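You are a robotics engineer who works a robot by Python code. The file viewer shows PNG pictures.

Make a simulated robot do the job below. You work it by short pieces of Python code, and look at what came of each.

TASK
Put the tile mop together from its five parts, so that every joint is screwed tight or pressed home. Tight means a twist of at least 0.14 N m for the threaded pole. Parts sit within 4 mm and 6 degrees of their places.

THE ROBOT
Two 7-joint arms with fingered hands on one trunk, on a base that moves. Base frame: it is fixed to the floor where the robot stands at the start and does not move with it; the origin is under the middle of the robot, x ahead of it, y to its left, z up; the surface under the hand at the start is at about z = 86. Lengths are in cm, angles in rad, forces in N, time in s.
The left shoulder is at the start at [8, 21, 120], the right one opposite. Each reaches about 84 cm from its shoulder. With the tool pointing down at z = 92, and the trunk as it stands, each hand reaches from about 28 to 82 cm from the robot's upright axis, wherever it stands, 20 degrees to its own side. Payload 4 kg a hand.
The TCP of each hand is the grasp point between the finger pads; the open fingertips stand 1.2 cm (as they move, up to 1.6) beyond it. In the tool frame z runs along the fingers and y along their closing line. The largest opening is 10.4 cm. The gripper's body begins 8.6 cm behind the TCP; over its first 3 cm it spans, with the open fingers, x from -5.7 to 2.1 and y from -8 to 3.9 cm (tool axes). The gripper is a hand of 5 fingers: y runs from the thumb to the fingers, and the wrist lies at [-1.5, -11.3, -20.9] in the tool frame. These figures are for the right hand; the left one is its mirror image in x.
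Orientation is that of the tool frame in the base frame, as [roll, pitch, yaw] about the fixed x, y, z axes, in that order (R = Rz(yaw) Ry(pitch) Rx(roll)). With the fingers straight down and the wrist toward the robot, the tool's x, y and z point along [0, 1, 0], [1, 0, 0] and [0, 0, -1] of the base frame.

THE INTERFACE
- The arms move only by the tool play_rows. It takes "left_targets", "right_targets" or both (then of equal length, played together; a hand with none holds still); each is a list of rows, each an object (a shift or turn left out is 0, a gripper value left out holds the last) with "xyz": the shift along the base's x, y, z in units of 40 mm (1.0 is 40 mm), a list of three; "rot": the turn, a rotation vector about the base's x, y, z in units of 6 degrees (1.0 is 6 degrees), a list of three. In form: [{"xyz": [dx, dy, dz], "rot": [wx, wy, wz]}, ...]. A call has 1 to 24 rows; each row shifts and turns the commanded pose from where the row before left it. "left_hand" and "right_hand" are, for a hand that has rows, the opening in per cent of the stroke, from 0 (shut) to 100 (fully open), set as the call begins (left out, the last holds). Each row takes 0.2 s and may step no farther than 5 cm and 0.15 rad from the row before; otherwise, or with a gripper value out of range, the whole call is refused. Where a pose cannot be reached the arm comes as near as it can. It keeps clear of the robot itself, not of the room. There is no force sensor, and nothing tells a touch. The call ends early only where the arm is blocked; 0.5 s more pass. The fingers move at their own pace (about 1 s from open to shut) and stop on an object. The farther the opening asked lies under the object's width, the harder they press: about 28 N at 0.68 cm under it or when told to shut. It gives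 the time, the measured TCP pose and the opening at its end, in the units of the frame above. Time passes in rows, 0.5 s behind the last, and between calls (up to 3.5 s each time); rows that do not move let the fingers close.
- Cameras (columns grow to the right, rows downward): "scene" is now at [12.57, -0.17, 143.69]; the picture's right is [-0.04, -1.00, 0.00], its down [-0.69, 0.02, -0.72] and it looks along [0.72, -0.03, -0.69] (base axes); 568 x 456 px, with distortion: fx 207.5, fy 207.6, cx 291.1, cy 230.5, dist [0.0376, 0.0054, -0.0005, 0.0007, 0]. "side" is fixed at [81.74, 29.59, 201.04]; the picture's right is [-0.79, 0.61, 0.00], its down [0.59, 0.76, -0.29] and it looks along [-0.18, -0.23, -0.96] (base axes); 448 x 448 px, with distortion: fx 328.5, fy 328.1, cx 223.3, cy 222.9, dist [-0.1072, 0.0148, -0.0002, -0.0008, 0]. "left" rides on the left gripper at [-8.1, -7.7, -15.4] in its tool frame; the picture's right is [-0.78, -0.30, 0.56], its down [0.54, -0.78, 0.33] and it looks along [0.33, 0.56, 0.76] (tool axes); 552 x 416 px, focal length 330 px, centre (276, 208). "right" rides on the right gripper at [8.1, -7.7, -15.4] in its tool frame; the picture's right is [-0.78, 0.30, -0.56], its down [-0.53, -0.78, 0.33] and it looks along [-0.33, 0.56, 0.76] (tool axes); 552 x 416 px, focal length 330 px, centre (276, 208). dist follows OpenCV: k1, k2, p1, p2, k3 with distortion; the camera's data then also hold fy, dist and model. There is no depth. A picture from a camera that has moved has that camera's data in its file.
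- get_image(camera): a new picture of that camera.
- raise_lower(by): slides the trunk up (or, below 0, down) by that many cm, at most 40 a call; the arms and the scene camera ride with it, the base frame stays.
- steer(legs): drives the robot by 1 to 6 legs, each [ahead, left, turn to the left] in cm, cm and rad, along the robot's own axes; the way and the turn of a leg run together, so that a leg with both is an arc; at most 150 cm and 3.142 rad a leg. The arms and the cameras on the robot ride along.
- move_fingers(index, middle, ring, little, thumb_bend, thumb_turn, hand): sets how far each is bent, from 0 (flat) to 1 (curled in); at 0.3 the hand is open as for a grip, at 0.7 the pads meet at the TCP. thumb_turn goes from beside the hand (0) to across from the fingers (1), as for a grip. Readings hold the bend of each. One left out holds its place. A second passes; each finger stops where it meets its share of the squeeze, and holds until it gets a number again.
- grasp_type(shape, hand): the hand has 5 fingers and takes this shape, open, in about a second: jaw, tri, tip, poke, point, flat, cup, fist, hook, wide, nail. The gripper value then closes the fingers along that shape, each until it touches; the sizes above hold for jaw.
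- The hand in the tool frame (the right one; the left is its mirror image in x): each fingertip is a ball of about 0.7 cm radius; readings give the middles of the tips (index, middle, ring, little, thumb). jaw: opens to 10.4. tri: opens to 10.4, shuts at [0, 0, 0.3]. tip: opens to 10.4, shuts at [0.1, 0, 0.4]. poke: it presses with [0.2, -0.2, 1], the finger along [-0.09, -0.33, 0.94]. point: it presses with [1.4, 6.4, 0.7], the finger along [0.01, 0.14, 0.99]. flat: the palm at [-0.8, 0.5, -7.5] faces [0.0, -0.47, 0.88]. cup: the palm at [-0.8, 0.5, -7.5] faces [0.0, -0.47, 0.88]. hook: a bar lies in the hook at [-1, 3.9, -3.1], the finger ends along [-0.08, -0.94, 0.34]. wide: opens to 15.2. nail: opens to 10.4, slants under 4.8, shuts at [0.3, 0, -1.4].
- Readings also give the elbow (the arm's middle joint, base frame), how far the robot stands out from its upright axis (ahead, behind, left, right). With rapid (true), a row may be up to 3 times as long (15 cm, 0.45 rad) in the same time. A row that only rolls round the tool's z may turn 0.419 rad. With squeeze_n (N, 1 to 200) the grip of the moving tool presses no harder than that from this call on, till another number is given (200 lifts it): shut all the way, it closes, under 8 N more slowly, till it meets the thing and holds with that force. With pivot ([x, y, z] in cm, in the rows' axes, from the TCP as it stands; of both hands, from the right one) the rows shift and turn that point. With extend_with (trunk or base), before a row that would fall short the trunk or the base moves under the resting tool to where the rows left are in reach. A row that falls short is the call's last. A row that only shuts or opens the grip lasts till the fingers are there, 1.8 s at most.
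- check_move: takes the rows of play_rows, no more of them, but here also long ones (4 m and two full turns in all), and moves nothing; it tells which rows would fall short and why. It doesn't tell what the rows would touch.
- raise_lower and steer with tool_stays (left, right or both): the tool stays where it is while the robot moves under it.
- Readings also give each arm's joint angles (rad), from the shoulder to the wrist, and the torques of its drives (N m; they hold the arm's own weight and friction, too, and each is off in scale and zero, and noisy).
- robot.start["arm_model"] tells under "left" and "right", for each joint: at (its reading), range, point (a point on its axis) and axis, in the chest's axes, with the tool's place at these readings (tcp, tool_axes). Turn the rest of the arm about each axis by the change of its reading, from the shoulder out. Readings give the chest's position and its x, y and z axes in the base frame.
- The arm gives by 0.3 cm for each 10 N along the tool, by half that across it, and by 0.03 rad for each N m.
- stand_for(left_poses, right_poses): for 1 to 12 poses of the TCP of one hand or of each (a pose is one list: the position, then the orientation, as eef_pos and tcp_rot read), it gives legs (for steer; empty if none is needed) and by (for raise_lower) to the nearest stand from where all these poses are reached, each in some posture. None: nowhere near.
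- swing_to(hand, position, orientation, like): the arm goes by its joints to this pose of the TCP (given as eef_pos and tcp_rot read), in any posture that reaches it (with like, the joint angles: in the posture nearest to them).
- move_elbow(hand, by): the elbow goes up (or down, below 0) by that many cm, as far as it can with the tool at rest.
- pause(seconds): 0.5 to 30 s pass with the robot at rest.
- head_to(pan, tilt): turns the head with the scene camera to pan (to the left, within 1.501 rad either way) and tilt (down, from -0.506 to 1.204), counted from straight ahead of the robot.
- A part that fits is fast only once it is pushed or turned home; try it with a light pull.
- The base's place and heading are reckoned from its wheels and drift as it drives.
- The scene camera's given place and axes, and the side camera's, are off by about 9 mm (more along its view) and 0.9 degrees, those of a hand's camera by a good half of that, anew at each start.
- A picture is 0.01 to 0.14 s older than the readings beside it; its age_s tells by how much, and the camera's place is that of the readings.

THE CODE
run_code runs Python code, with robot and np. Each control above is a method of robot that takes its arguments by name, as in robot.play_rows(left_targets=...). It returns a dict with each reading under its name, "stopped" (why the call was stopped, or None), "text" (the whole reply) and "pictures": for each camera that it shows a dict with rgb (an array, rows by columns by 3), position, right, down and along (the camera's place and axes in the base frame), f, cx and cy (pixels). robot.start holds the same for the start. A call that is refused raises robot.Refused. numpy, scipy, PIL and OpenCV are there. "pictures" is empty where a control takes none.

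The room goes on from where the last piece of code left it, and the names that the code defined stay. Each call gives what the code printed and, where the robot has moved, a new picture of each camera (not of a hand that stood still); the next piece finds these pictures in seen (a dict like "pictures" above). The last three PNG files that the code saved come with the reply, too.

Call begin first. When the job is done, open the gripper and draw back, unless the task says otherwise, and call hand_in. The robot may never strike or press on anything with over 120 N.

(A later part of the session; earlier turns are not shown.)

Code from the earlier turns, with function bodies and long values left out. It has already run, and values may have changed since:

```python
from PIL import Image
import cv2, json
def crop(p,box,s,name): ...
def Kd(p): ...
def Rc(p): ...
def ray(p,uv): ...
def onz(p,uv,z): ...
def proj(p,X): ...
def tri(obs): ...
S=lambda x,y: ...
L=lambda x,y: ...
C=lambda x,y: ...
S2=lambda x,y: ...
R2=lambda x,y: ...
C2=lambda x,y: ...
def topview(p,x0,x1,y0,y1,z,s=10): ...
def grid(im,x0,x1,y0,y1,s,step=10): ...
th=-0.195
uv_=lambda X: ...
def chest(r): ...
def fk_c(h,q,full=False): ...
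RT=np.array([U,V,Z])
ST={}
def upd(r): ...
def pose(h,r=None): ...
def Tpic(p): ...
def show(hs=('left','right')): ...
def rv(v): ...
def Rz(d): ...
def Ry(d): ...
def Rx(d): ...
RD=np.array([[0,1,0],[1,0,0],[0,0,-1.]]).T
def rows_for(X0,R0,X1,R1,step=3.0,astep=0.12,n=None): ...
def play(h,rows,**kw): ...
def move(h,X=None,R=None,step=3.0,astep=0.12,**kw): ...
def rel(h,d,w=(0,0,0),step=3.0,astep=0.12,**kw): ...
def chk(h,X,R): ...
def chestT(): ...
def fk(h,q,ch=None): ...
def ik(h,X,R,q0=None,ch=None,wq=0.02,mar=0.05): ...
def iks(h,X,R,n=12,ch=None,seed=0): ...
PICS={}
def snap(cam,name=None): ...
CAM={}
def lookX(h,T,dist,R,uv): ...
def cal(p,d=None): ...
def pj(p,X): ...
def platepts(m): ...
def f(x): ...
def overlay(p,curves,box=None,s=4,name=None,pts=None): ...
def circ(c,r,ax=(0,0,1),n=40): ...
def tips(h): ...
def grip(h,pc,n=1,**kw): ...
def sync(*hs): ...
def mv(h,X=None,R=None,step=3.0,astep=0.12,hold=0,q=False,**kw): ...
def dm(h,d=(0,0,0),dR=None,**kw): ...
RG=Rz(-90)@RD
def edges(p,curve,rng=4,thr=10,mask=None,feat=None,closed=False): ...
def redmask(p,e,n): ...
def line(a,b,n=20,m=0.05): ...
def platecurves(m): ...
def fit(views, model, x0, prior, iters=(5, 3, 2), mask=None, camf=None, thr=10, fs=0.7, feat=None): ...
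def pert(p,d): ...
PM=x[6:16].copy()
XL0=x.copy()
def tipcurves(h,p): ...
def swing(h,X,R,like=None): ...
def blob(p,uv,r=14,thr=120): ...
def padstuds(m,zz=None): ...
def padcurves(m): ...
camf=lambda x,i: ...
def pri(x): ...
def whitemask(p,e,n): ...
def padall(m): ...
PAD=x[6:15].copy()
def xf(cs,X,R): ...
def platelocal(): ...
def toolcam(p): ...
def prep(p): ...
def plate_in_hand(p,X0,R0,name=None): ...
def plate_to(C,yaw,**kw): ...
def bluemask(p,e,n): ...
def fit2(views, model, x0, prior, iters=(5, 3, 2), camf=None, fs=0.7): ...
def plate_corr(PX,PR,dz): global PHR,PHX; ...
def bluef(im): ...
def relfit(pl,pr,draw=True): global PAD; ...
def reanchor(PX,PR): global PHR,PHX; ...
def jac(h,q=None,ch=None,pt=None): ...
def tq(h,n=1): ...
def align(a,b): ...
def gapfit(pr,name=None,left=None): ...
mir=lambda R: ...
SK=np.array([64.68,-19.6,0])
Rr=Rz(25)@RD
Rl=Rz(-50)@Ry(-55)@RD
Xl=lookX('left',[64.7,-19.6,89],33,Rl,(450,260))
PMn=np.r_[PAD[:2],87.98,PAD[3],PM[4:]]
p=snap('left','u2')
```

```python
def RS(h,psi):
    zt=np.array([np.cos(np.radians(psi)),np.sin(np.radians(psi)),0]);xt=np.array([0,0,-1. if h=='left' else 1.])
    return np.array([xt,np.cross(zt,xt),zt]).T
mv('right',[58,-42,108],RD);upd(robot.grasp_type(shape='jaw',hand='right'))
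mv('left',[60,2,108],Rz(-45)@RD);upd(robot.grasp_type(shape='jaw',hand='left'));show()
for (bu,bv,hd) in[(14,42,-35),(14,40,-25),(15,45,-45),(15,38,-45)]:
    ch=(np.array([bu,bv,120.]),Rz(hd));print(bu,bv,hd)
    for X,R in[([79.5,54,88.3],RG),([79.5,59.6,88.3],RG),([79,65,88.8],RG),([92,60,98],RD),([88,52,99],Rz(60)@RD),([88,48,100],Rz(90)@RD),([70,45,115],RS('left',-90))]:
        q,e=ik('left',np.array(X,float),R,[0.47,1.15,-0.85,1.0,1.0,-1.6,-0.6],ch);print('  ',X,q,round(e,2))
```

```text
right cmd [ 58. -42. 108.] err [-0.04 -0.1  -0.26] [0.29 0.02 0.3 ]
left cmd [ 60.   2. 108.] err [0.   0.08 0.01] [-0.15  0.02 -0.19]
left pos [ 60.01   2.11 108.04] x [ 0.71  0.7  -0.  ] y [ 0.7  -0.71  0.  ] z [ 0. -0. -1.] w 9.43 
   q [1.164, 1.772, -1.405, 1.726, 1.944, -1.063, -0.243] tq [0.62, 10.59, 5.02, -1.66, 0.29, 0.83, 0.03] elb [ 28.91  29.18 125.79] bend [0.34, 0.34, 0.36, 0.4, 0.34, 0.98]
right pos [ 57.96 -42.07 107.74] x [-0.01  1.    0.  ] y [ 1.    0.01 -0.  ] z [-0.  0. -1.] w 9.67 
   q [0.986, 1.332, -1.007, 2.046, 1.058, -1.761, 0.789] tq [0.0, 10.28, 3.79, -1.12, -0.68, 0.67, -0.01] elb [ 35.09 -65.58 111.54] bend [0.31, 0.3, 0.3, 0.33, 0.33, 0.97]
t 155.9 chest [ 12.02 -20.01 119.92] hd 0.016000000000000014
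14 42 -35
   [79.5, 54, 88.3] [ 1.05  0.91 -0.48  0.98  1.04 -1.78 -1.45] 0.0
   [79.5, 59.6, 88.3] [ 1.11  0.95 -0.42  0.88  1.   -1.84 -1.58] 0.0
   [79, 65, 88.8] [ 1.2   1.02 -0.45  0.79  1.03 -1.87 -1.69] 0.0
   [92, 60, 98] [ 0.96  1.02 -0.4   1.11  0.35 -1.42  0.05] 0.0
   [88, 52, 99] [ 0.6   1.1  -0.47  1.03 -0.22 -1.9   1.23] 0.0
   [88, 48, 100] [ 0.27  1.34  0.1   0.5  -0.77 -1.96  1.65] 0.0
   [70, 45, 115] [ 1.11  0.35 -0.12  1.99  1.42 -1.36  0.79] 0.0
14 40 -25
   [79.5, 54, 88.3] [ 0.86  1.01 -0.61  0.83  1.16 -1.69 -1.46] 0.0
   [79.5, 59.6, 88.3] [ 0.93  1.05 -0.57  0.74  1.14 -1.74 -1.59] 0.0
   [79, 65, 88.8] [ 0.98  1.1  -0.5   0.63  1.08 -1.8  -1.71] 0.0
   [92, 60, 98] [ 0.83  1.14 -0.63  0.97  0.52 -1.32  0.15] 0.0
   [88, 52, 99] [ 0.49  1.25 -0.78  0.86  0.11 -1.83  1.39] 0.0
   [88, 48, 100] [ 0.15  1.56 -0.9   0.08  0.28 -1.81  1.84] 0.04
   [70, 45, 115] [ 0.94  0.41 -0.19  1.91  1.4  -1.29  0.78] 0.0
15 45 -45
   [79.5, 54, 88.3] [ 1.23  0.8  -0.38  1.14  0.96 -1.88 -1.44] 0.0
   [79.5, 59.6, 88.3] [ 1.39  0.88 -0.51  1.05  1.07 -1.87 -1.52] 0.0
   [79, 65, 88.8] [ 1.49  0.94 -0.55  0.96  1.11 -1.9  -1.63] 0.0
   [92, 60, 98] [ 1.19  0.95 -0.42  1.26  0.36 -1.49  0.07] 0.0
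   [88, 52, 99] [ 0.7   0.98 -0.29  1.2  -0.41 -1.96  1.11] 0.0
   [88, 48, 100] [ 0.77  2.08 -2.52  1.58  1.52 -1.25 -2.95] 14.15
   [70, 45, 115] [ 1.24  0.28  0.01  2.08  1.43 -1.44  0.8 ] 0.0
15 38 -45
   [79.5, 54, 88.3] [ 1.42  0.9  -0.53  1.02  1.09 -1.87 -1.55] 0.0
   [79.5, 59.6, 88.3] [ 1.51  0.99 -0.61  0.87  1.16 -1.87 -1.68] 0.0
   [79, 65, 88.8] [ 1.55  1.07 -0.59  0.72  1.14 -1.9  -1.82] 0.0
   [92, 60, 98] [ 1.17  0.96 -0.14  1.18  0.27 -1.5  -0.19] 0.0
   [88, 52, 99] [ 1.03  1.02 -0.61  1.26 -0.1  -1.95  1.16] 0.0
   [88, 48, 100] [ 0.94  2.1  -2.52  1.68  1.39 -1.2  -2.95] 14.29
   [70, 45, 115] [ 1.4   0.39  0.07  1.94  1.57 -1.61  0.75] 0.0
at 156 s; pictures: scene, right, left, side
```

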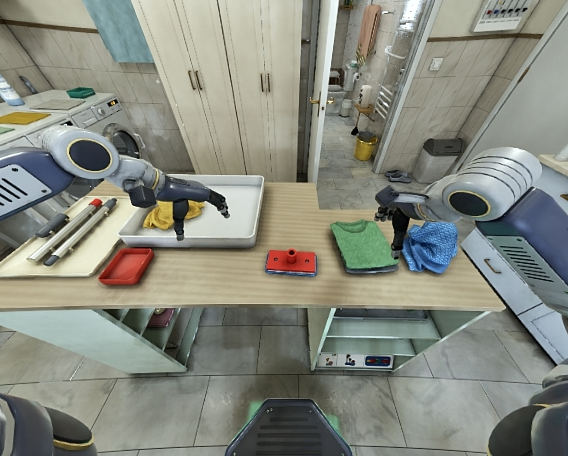

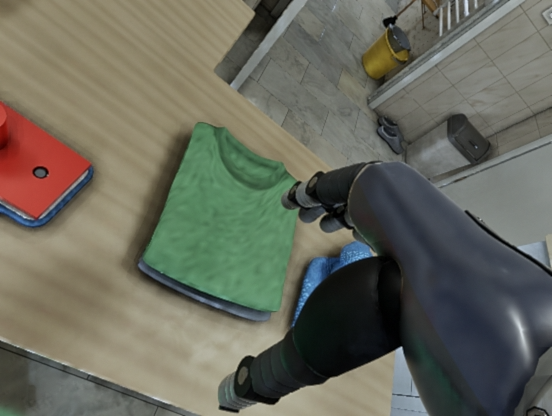

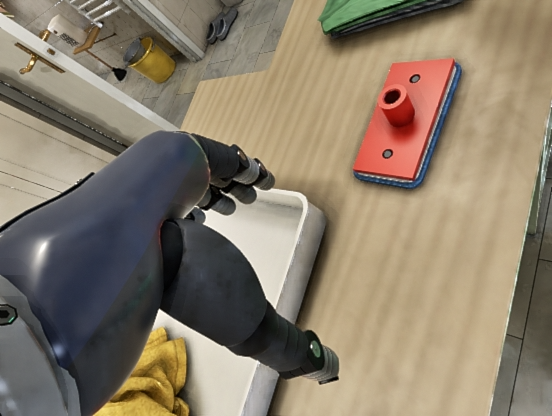

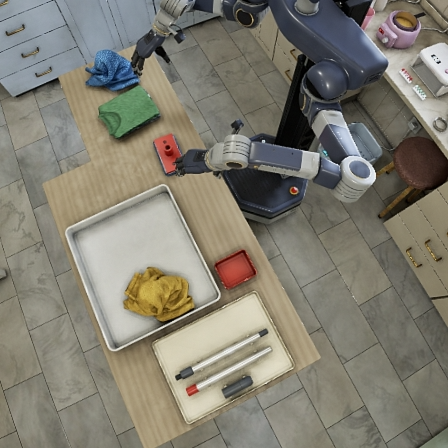

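```python
def base():
    x,y,h=ST['r']['robot x, y, heading'];X=RT@np.array([x,y,0]);return X[0],X[1],np.degrees(h-th)
def drive(u,v,hd,turn_first=False):
    bu,bv,h0=base();d=np.array([u-bu,v-bv,0]);dh=np.radians(hd-h0)
    l=Rz(-(hd if turn_first else h0))@d;legs=[[float(l[0]),float(l[1]),0]]
    if abs(dh)>0.02: legs=[[0,0,float(dh)]]+legs if turn_first else legs+[[0,0,float(dh)]]
    upd(robot.steer(legs=legs));sync();print('base',np.round(base(),1))
drive(13,42,-33)
upd(robot.head_to(pan=0.7,tilt=0.8))
mv('left',[76,50,106],RD);show()
snap('left','F0')
mv('left',[88,54,101],Rz(45)@RD,hold=1);show(['left'])
p=snap('left','F1');crop(p,(250,0,552,416),3,'a.png')
```

```text
base [ 12.9  38.6 -33.1]
left cmd [ 76.  50. 106.] err [ 0.15 -0.14 -0.02] [ 0.29  0.09 -0.05]
left pos [ 76.15  49.86 105.98] x [0. 1. 0.] y [ 1. -0. -0.] z [-0.    0.01 -1.  ] w 9.49 
   q [1.489, 1.805, -1.504, 1.796, 1.283, -1.196, 0.995] tq [-0.22, 11.24, 5.08, -1.78, -0.57, 0.35, 0.0] elb [ 47.54  76.26 126.94] bend [0.31, 0.3, 0.3, 0.3, 0.35, 0.97]
right pos [ 38.82  -5.43 107.73] x [0.56 0.83 0.  ] y [ 0.83 -0.56 -0.  ] z [-0.  0. -1.] w 9.67 
   q [0.986, 1.325, -1.018, 2.051, 1.044, -1.761, 0.799] tq [0.0, 10.28, 3.76, -1.1, -0.69, 0.68, -0.03] elb [  6.75 -12.06 112.12] bend [0.31, 0.3, 0.3, 0.33, 0.33, 0.97]
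t 168.5 chest [ 13.08  38.46 120.35] hd -0.577
left cmd [ 88.  54. 101.] err [-0.17  0.02  0.14] [-0.02  0.02  0.22]
left pos [ 87.83  54.02 101.14] x [-0.71  0.7   0.  ] y [ 0.7   0.71 -0.  ] z [-0. -0. -1.] w 9.49 
   q [1.066, 1.693, -1.658, 1.171, 1.072, -1.48, 1.51] tq [0.51, 15.26, 3.69, -1.02, -0.83, 0.08, 0.02] elb [ 56.34  67.59 123.38] bend [0.31, 0.3, 0.3, 0.3, 0.35, 0.97]
t 171.0 chest [ 13.11  38.53 119.53] hd -0.577
at 171 s; pictures: scene, right, left, side, a.png
```

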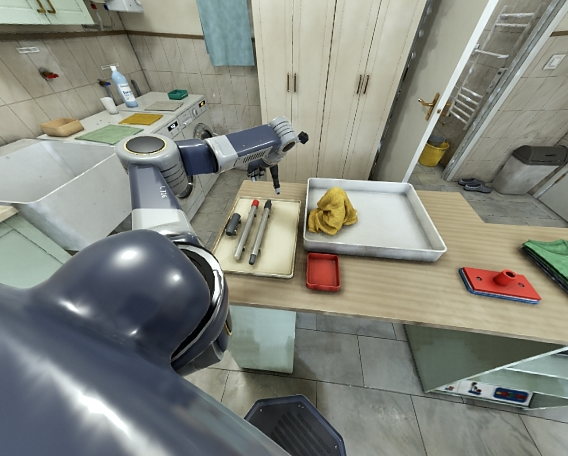

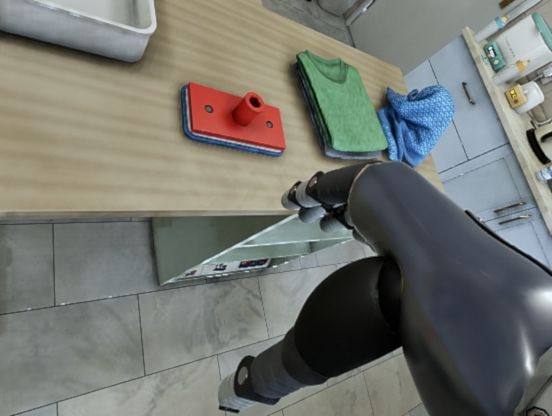

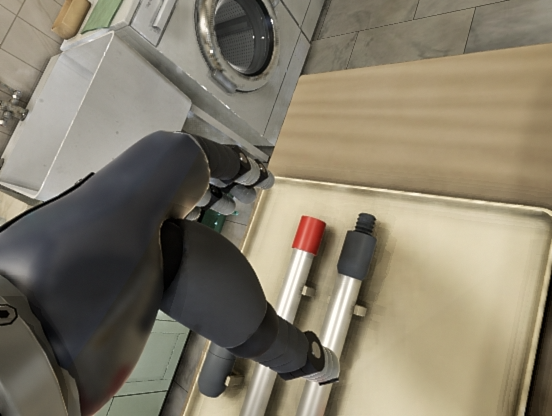

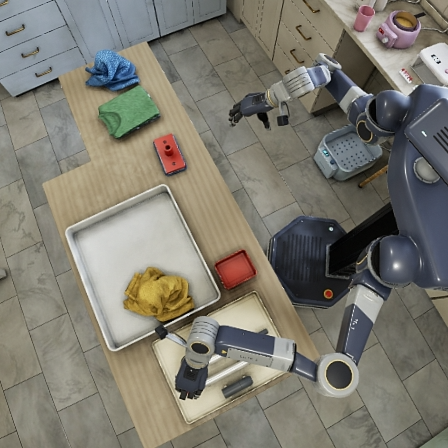

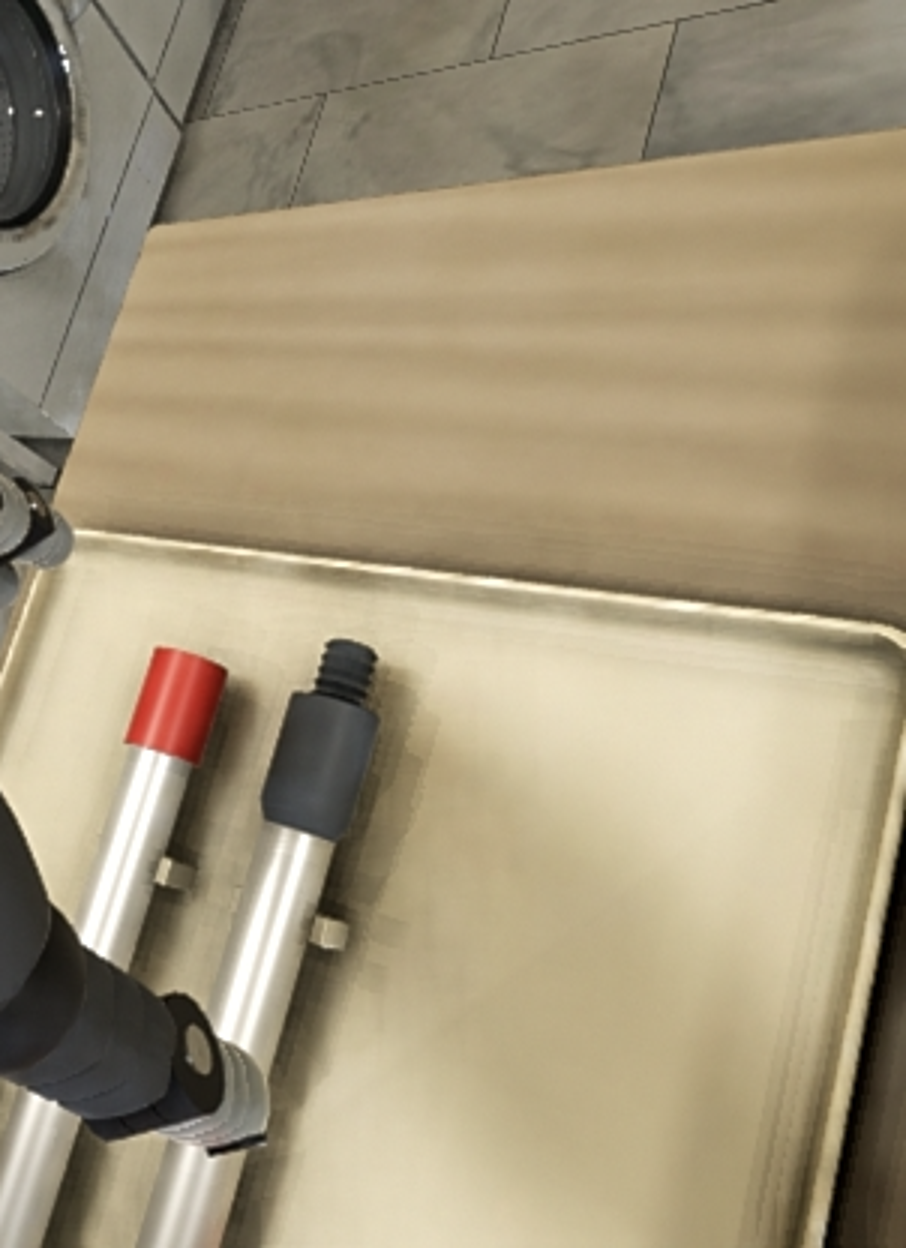

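```python
mv('left',[92,56,97],Rz(60)@Ry(8)@RD,hold=1);snap('left','F2')
mv('left',[84,62,100],Rz(5)@RD,hold=1);snap('left','F3')
mv('left',[82,66,101],Rz(-45)@RD,hold=1);snap('left','F4')
mv('left',[80,56,101],RG,hold=1);snap('left','F5');show(['left'])
Image.fromarray(np.vstack([np.hstack([PICS['F2']['rgb'],PICS['F3']['rgb']]),np.hstack([PICS['F4']['rgb'],PICS['F5']['rgb']])])).resize((1656,1248),Image.BICUBIC).save('a.png')
```

```text
left cmd [92. 56. 97.] err [0.18 0.17 0.14] [0.19 0.09 0.11]
left cmd [ 84.  62. 100.] err [ 0.12 -0.04  0.23] [-0.04 -0.15 -0.06]
left cmd [ 82.  66. 101.] err [-0.04 -0.13 -0.07] [-0.19 -0.19 -0.19]
left cmd [ 80.  56. 101.] err [ 0.07 -0.1   0.07] [-0.09  0.23  0.29]
left pos [ 80.07  55.9  101.07] x [ 1.  0. -0.] y [ 0.01 -1.    0.  ] z [-0. -0. -1.] w 9.49 
   q [1.297, 1.475, -1.262, 0.874, 1.939, -1.634, -1.367] tq [0.23, 15.14, 3.97, 0.48, 0.98, 0.1, 0.07] elb [ 51.86  72.73 116.58] bend [0.31, 0.3, 0.3, 0.3, 0.35, 0.97]
t 182.6 chest [ 13.11  38.7  119.97] hd -0.577
at 183 s; pictures: scene, left, side, a.png
```

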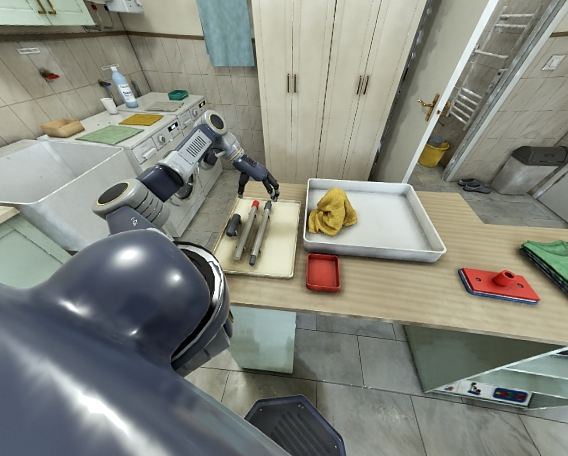

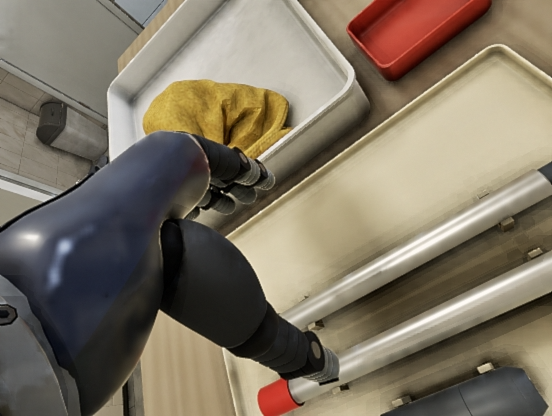

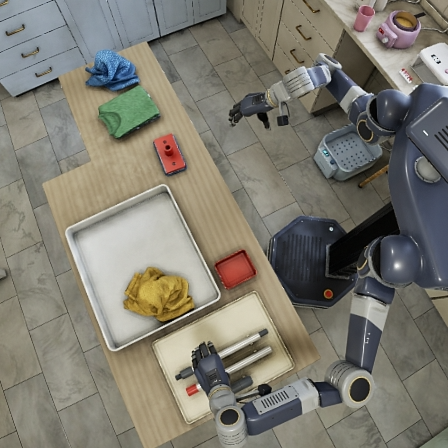

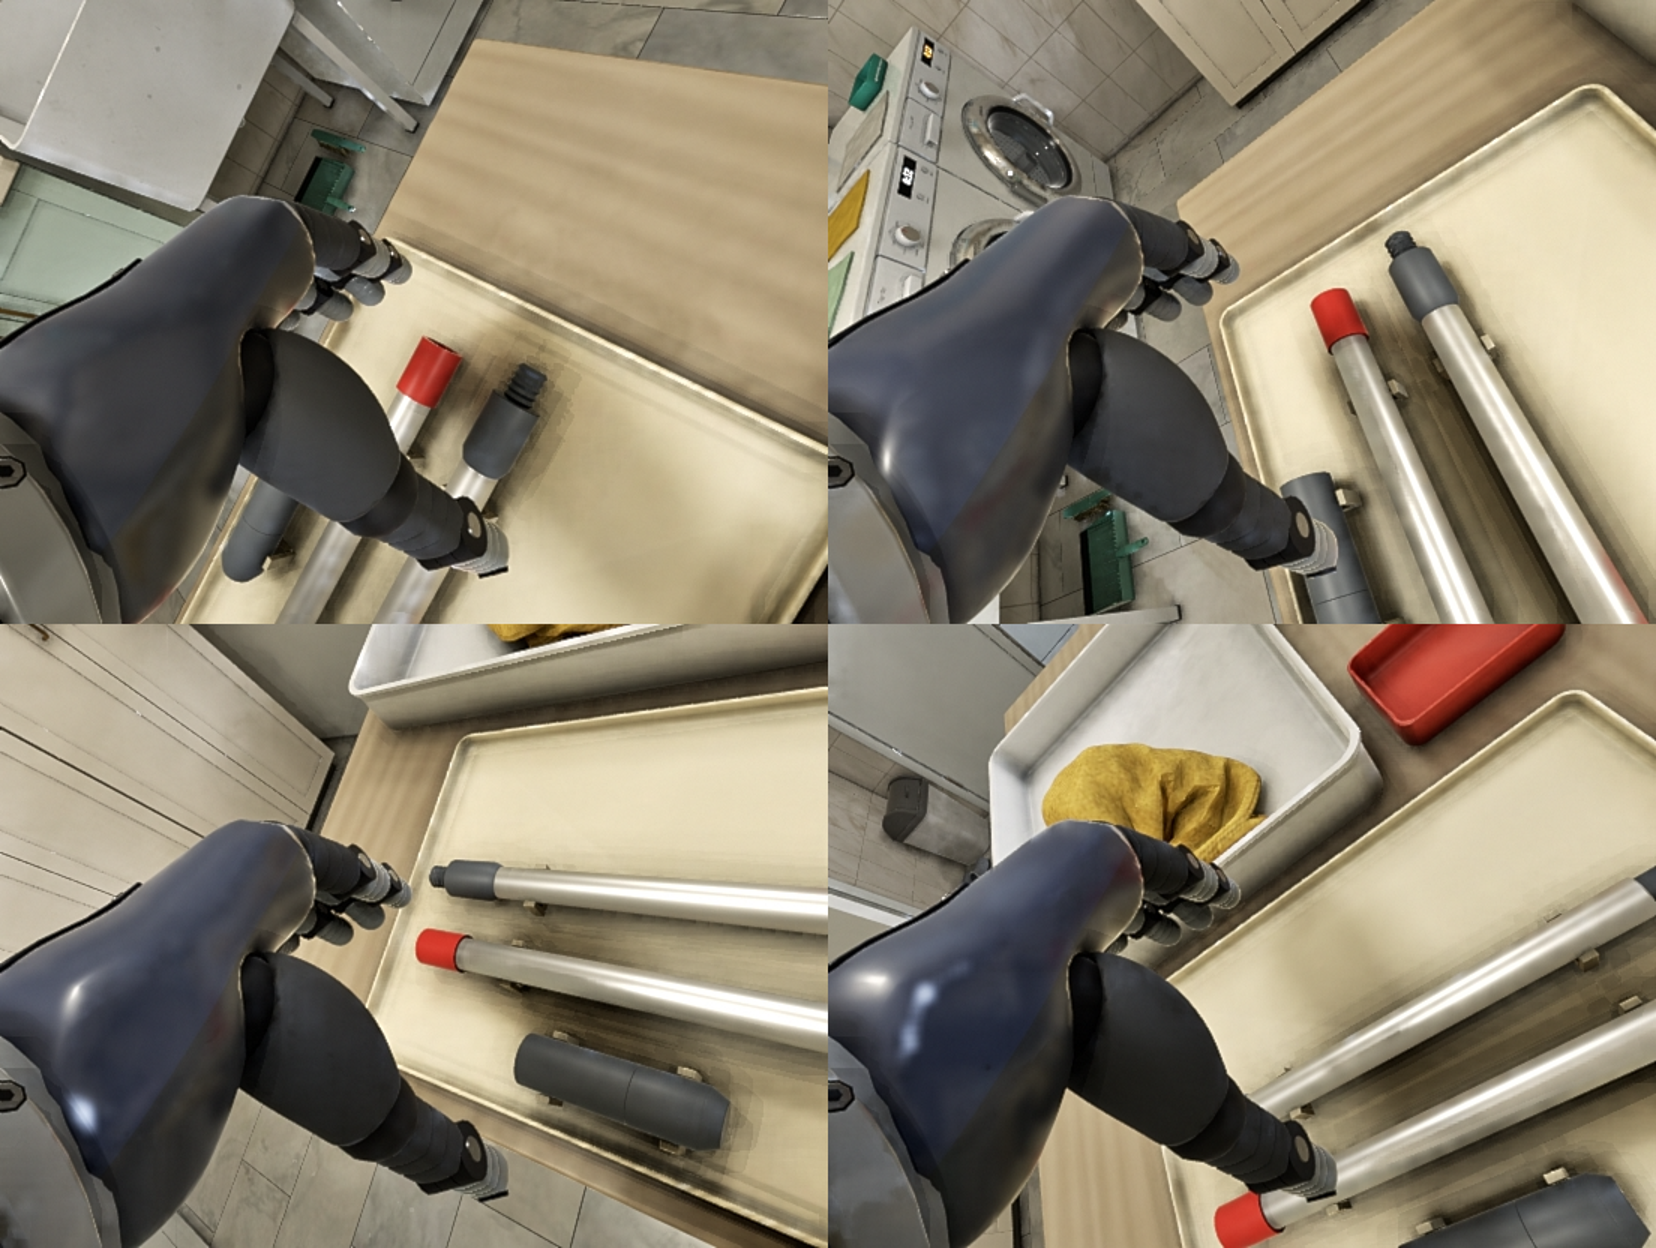

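```python
def sil(p,A,d,s0,s1,r,n=12):
    A=np.array(A,float);w=p['position']-A;e1=w-(w@d)*d;D=np.linalg.norm(e1);e1/=D;e2=np.cross(d,e1)
    c=r/D;s=np.sqrt(1-c*c)
    return [line(A+d*s0+r*(c*e1+sg*s*e2),A+d*s1+r*(c*e1+sg*s*e2),n) for sg in(1,-1)]
def arc(p,A,d,s0,r,n=9,side=1,span=60):
    A=np.array(A,float);w=p['position']-A;e1=w-(w@d)*d;e1/=np.linalg.norm(e1);e2=np.cross(d,e1)
    t=np.radians(np.linspace(-span,span,n))[:,None]
    return A+d*s0+r*(side*np.cos(t)*e1+np.sin(t)*e2)
def endarc(p,A,d,s0,r,out,n=9):
    # silhouette arc of an end face whose outward normal is out*d
    vis=(p['position']-(A+d*s0))@(out*d)>0
    return arc(p,A,d,s0,r,n,-1 if vis else 1)
F=[cal(prep(PICS['F%d'%i])) for i in range(6)]
print(tri([(F[1],(366.7,216.7)),(F[2],(355,248)),(F[3],(380,160)),(F[4],(289,168.7))]))
print(tri([(F[1],(313.3,220)),(F[2],(296,231)),(F[3],(334,200)),(F[4],(282.7,214.7))]))
O=[pert(cal(PICS['LC%d'%i]),XL0[16+6*i:22+6*i]) for i in range(6)]
print('plug end',tri([(O[0],(374,271)),(O[1],(437,229)),(O[2],(516,213)),(O[3],(459,298)),(O[4],(368,289)),(O[5],(315,228))]))
print('up end',tri([(O[0],(319,286)),(O[1],(383,283)),(O[2],(497,293)),(O[3],(402,358)),(O[4],(314,303)),(O[5],(272,224))]))
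print('tip old',tri([(O[0],(265,73)),(O[1],(214,130)),(O[3],(255,239)),(O[4],(315,136)),(O[5],(334,22))]))
Image.fromarray(PICS['F0']['rgb']).resize((1104,832),Image.BICUBIC).save('a.png')
crop(PICS['F2'],(250,210,390,330),8,'b.png')
```

```text
(array([94.18, 55.72, 88.55]), [0.08, 0.17, 0.07, 0.22])
(array([92.78, 61.16, 88.54]), [0.11, 0.22, 0.12, 0.22])
plug end (array([61.59, 53.94, 88.25]), [0.27, 0.11, 0.11, 0.11, 0.05, 0.07])
up end (array([63.08, 59.48, 88.13]), [0.25, 0.25, 0.11, 0.07, 0.16, 0.18])
tip old (array([94.63, 54.22, 88.23]), [0.08, 0.07, 0.06, 0.13, 0.08])
at 183 s; pictures: a.png, b.png
```

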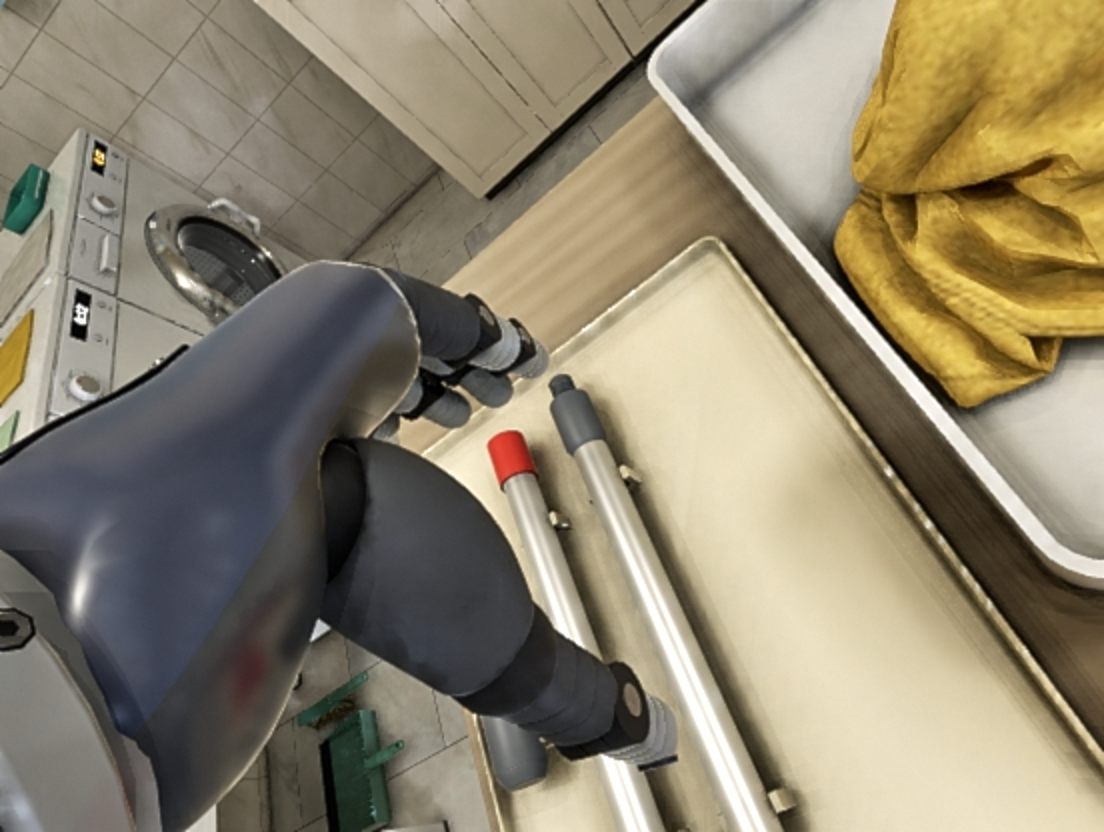

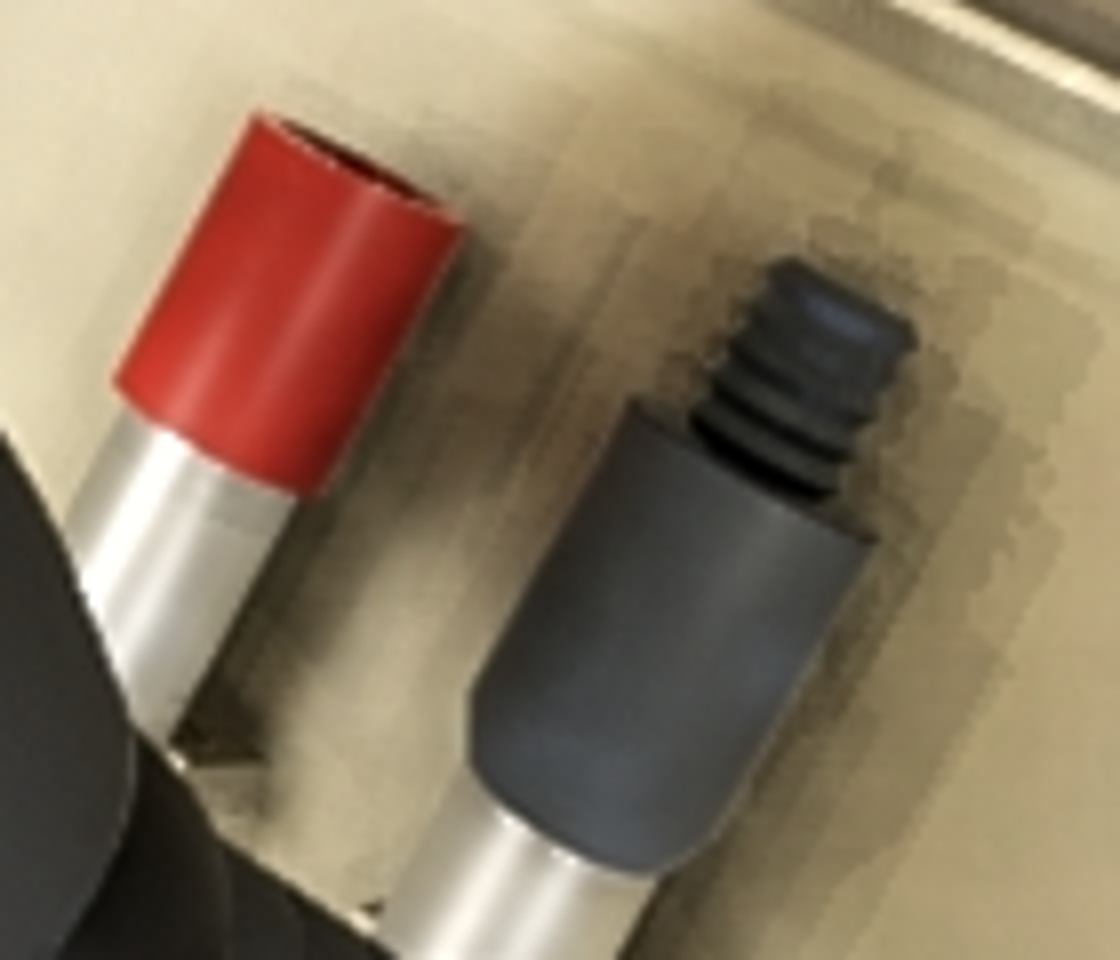

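```python
HM=np.zeros((416,552),np.uint8)
cv2.fillPoly(HM,[np.array([(0,416),(0,228),(110,160),(160,128),(200,132),(245,148),(276,172),(272,192),(235,215),(215,225),(255,262),(280,312),(318,325),(343,365),(335,388),(280,385),(220,350),(160,312),(135,360),(100,416)])],1)
HM=cv2.dilate(HM,np.ones((9,9),np.uint8))
def hmask(p,e,n):
    m=HM if p['cam']=='left' else HM[:,::-1]
    return m[np.clip(e[:,1].astype(int),0,415),np.clip(e[:,0].astype(int),0,551)]==0
def unit(v): v=np.array(v,float);return v/np.linalg.norm(v)
LO=dict(tl=1.9,tr=0.85,cl=5.3,cr=1.45,r=1.15,L1=30.1,pr=0.95,L=33.1)
UP=dict(cl=3.3,cr=1.33,r=1.15,L=30.0)
GR=dict(r=1.55,L=10.0)
def lo_curves(p,A,d,m=None):
    m=m or LO
    return sil(p,A,d,.2,m['tl']-.2,m['tr'],4)+sil(p,A,d,m['tl'],m['cl']-.3,m['cr'],6)+sil(p,A,d,6.5,m['L1'],m['r'],20)+sil(p,A,d,m['L1']+.3,m['L']-.6,m['pr'],5)+[endarc(p,A,d,0,m['tr']-.15,-1),endarc(p,A,d,m['L'],m['pr']-.25,1),arc(p,A,d,m['L1'],m['r'])]
def up_curves(p,A,d,m=None):
    m=m or UP
    return sil(p,A,d,0,m['cl'],m['cr'],6)+sil(p,A,d,m['cl']+.5,m['L']-.3,m['r'],20)+[endarc(p,A,d,0,m['cr'],-1),arc(p,A,d,m['cl'],m['cr']),endarc(p,A,d,m['L'],m['r']-.1,1)]
def gr_curves(p,A,d,m=None):
    m=m or GR
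    return sil(p,A,d,0,m['L']-1.5,m['r'],10)+[endarc(p,A,d,0,m['r'],-1),endarc(p,A,d,m['L'],m['r']-.45,1)]
def dirv(yaw,pit=0): return Rz(yaw)@Ry(pit)@np.array([-1.,0,0])
def fitparts(views,x0,free_dims,iters=(5,4,3,2),parts=(0,1,2)):
    keys=[(LO,k) for k in LO]+[(UP,k) for k in UP]+[(GR,k) for k in GR];d0=np.array([a[k] for a,k in keys])
    def dims(x):
        v=d0+x[12:12+len(keys)];return dict(zip(LO,v[:8])),dict(zip(UP,v[8:12])),dict(zip(GR,v[12:]))
    n0=12+len(keys)
    camf=lambda x,i:pert(views[i],x[n0+6*i:n0+6+6*i])
    def mod(x,i):
        p=camf(x,i);m=dims(x);cs=[]
        for k,f_ in enumerate((lo_curves,up_curves,gr_curves)):
            if k in parts: cs+=f_(p,x[4*k:4*k+3],dirv(x[4*k+3]),m[k])
        return [(c,hmask,None,8) for c in cs]
    sig=np.r_[np.tile([1,1,1,3],3),[free_dims]*len(keys),np.tile([.07]*3+[.002]*3,len(views))]
    xx=np.r_[x0,np.zeros(len(sig)-12)]
    x,s,E=fit2(views,mod,xx,lambda x:(x-xx)/sig,iters=iters,camf=camf)
    return x,dims(x),camf,mod,E
x0=np.r_[94.6,54.22,88.25,0.5, 93.2,59.7,88.25,0.5, 84.2,65.2,88.7,0.5]
OV=[prep(dict(p)) for p in O]+[cal(prep(PICS['L1']))]
x,dd,camf,mod,E=fitparts(OV,x0,0.3,iters=(7,5,3,2))
print(x[:12].reshape(3,4));print([{k:round(v,2) for k,v in d.items()} for d in dd])
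overlay(camf(x,6),[c[0] for c in mod(x,6)],(280,70,552,400),4,'a.png',E[6][0][E[6][2]]);
overlay(camf(x,2),[c[0] for c in mod(x,2)],(380,180,552,330),5,'b.png',E[2][0][E[2][2]]);
```

```text
[[94.12 54.27 88.25  0.55]
 [93.24 59.8  88.28  0.55]
 [83.03 65.14 88.73  0.54]]
[{'tl': np.float64(1.9), 'tr': np.float64(1.29), 'cl': np.float64(5.3), 'cr': np.float64(1.38), 'r': np.float64(1.1), 'L1': np.float64(29.57), 'pr': np.float64(0.89), 'L': np.float64(32.68)}, {'cl': np.float64(3.71), 'cr': np.float64(1.29), 'r': np.float64(1.1), 'L': np.float64(30.21)}, {'r': np.float64(1.53), 'L': np.float64(9.99)}]
at 183 s; pictures: a.png, b.png
```

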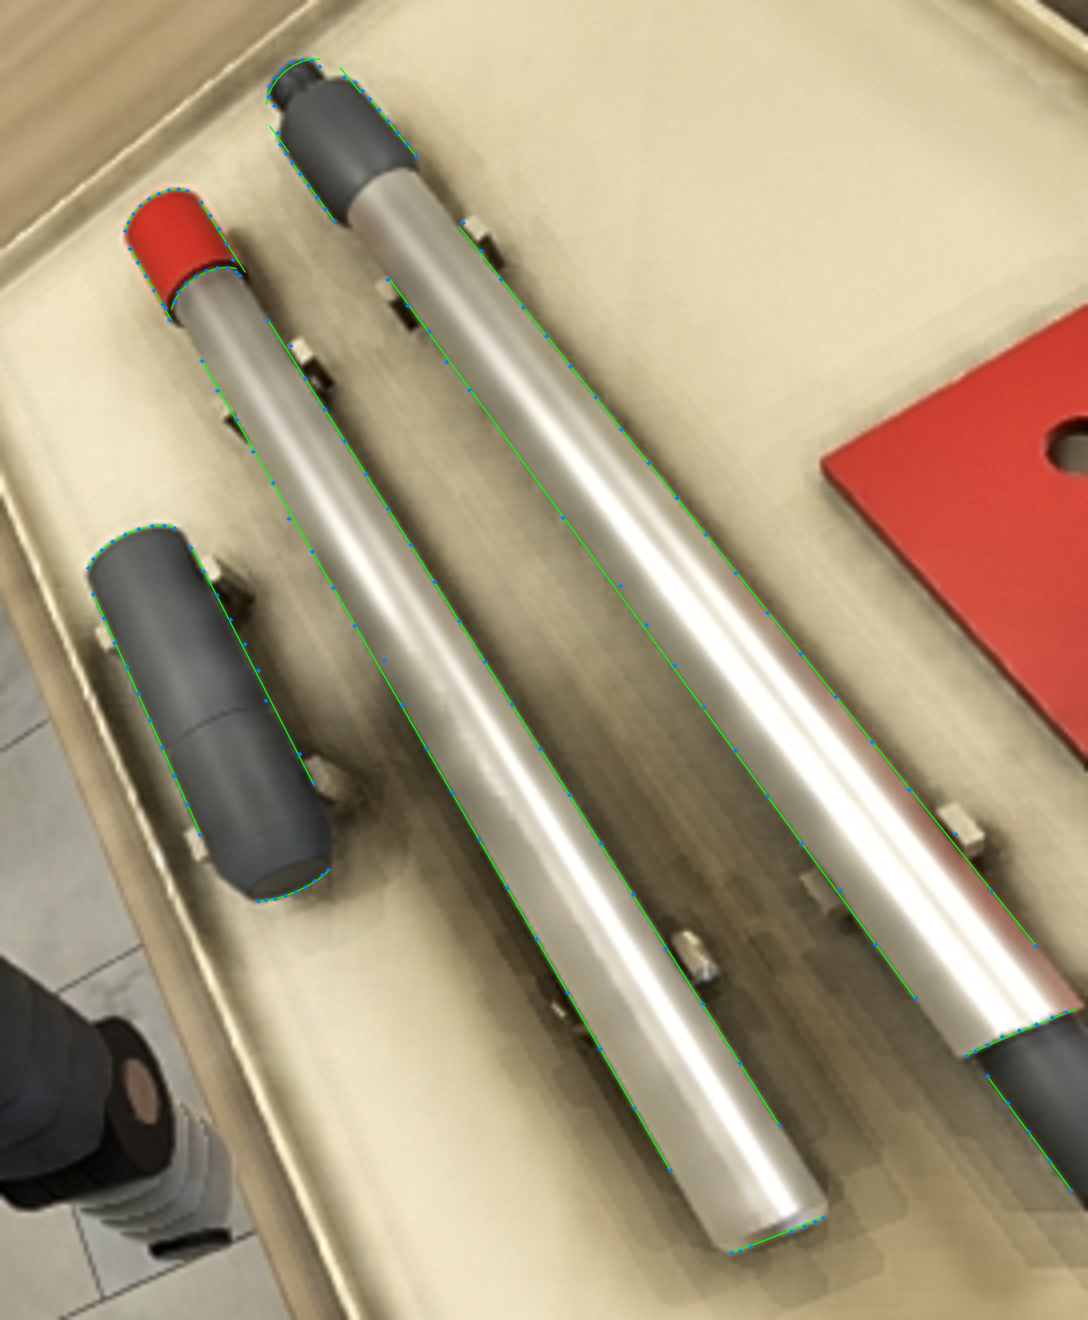

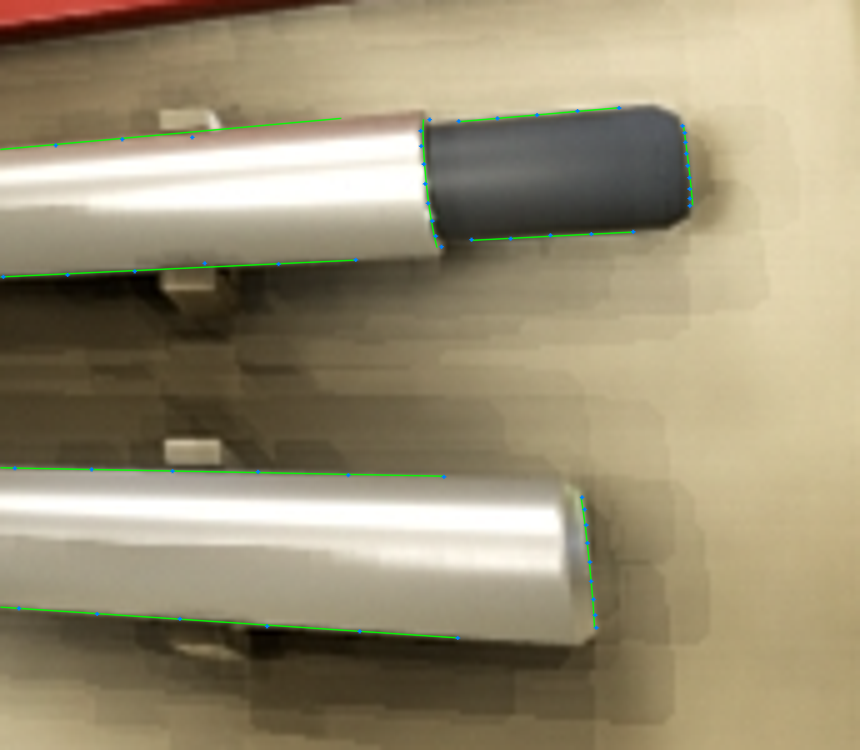

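```python
LO.update(tl=1.8,tr=0.8,cl=5.3,cr=1.38,r=1.1,L1=30.2,pr=0.89,L=33.3);UP.update(cl=3.6,cr=1.29,r=1.1,L=30.2);GR.update(r=1.53,L=10.0)
x0=np.r_[94.3,55.72,88.3,0.5, 92.8,61.2,88.3,0.5, 82.6,66.6,88.75,0.5]
x,dd,camf,mod,E=fitparts(F,x0,0.05,iters=(6,4,3,2))
print(x[:12].reshape(3,4));print([{k:round(float(v),2) for k,v in d.items()} for d in dd]);print(x[26:].reshape(-1,6)[:,:3])
PARTS=x[:12].reshape(3,4).copy()
p=camf(x,2);A=x[:3];d=dirv(x[3])
overlay(p,[c[0] for c in mod(x,2)]+[arc(p,A,d,s_,1.38) for s_ in(1.8,5.9)],(250,210,390,330),8,'a.png',E[2][0][E[2][2]]);
overlay(camf(x,5),[c[0] for c in mod(x,5)],(250,140,552,416),4,'b.png',E[5][0][E[5][2]]);
```

```text
[[94.42 55.74 88.41  1.02]
 [92.88 61.25 88.38  1.06]
 [82.74 66.5  88.87  1.02]]
[{'tl': 1.8, 'tr': 0.8, 'cl': 5.3, 'cr': 1.37, 'r': 1.1, 'L1': 30.2, 'pr': 0.89, 'L': 33.3}, {'cl': 3.52, 'cr': 1.3, 'r': 1.1, 'L': 30.2}, {'r': 1.56, 'L': 9.93}]
[[-0.01  0.05 -0.02]
 [ 0.07 -0.    0.04]
 [ 0.1   0.1  -0.  ]
 [ 0.   -0.08 -0.02]
 [-0.02  0.07 -0.05]
 [-0.15 -0.14  0.05]]
at 183 s; pictures: a.png, b.png
```

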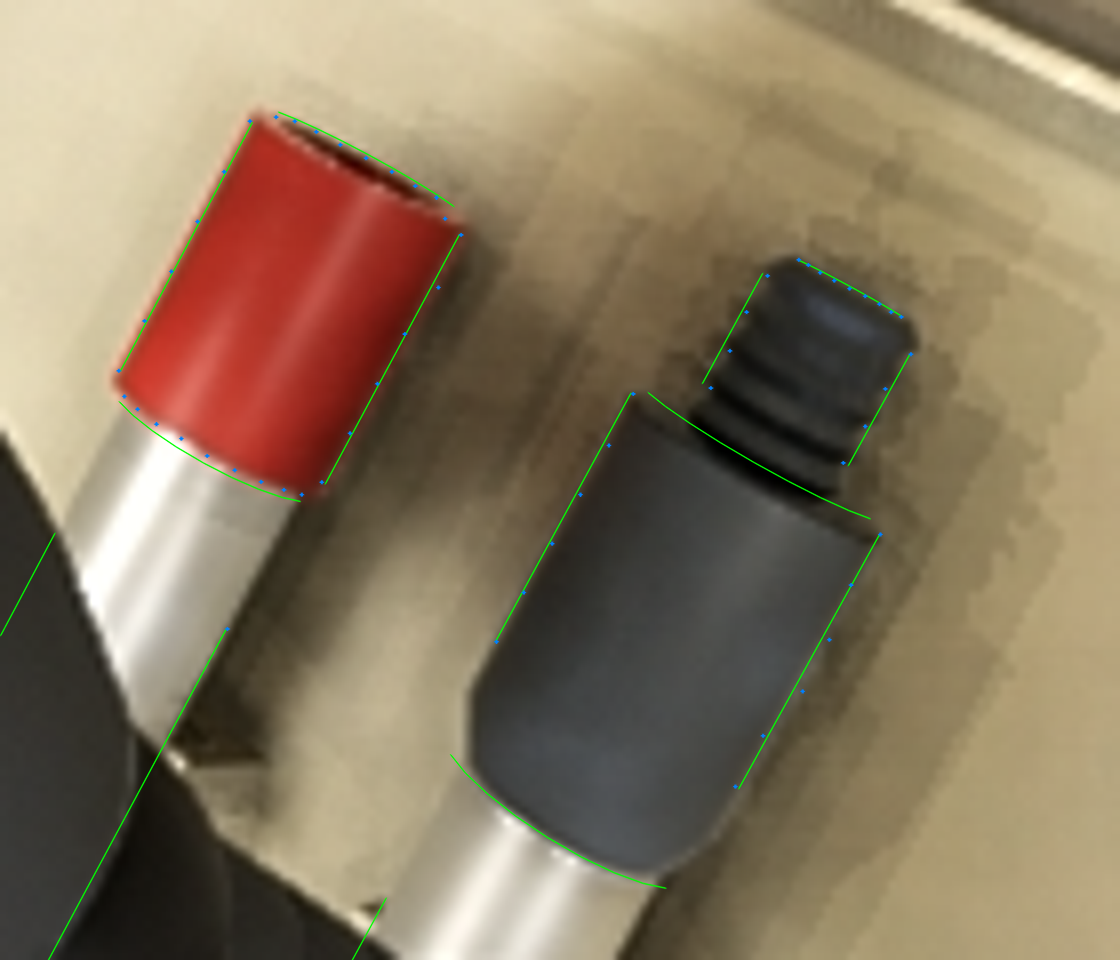

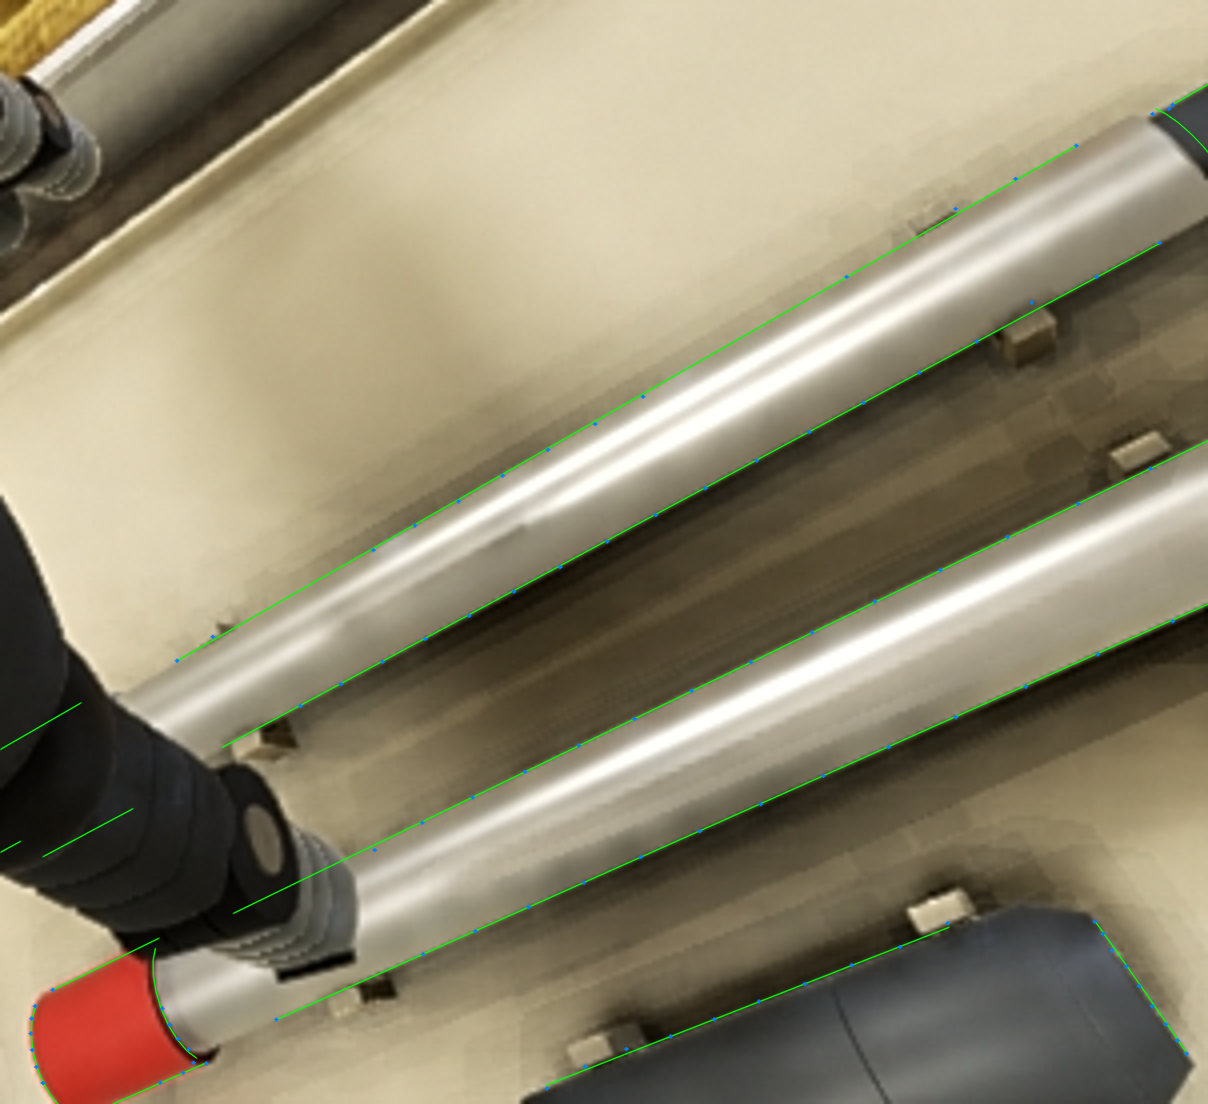

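```python
LO.update(tl=1.9,tr=0.78,L1=30.1,L=33.2);UP.update(cl=3.4,cr=1.3);GR.update(r=1.55)
A=PARTS[0,:3];d=dirv(PARTS[0,3]);G=A+15*d;RGp=Rz(PARTS[0,3])@RG
mv('left',G+[0,0,5],RGp,left_hand=39,hold=3);tips('left')
p=cal(snap('left'));a=overlay(p,lo_curves(p,A,d)+up_curves(p,PARTS[1,:3],d)+tipcurves('left',p),(200,130,552,416),2)
mv('left',G+[0,0,1.5],RGp,step=1,hold=1)
p=cal(snap('left'));b=overlay(p,lo_curves(p,A,d)+up_curves(p,PARTS[1,:3],d)+tipcurves('left',p),(200,130,552,416),2)
Image.fromarray(np.hstack([a,b])).save('a.png');show(['left'])
```

```text
left cmd [79.42 55.48 93.41] err [0.27 0.11 0.01] [-0.03 -0.17 -0.11]
left jaw w 3.95 [[-0.63, 2.66, 0.47], [1.03, 2.78, 0.41], [2.82, 2.78, 0.16], [4.24, 3.06, -1.29], [-0.02, -2.8, 0.31]] [0.54, 0.54, 0.54, 0.54, 0.54, 1.0]
left cmd [79.42 55.48 89.91] err [ 0.07  0.18 -0.06] [-0.03 -0.17 -0.22]
left pos [79.49 55.66 89.85] x [1.   0.01 0.  ] y [ 0.01 -1.    0.  ] z [ 0. -0. -1.] w 4.04 
   q [1.311, 1.276, -1.351, 0.876, 1.85, -1.466, -1.482] tq [0.77, 14.61, 3.78, 1.66, 0.93, 0.05, 0.01] elb [ 50.97  72.49 111.07] bend [0.54, 0.54, 0.54, 0.54, 0.55, 1.0]
t 188.5 chest [ 13.21  38.57 120.19] hd -0.577
at 189 s; pictures: scene, left, side, a.png
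```

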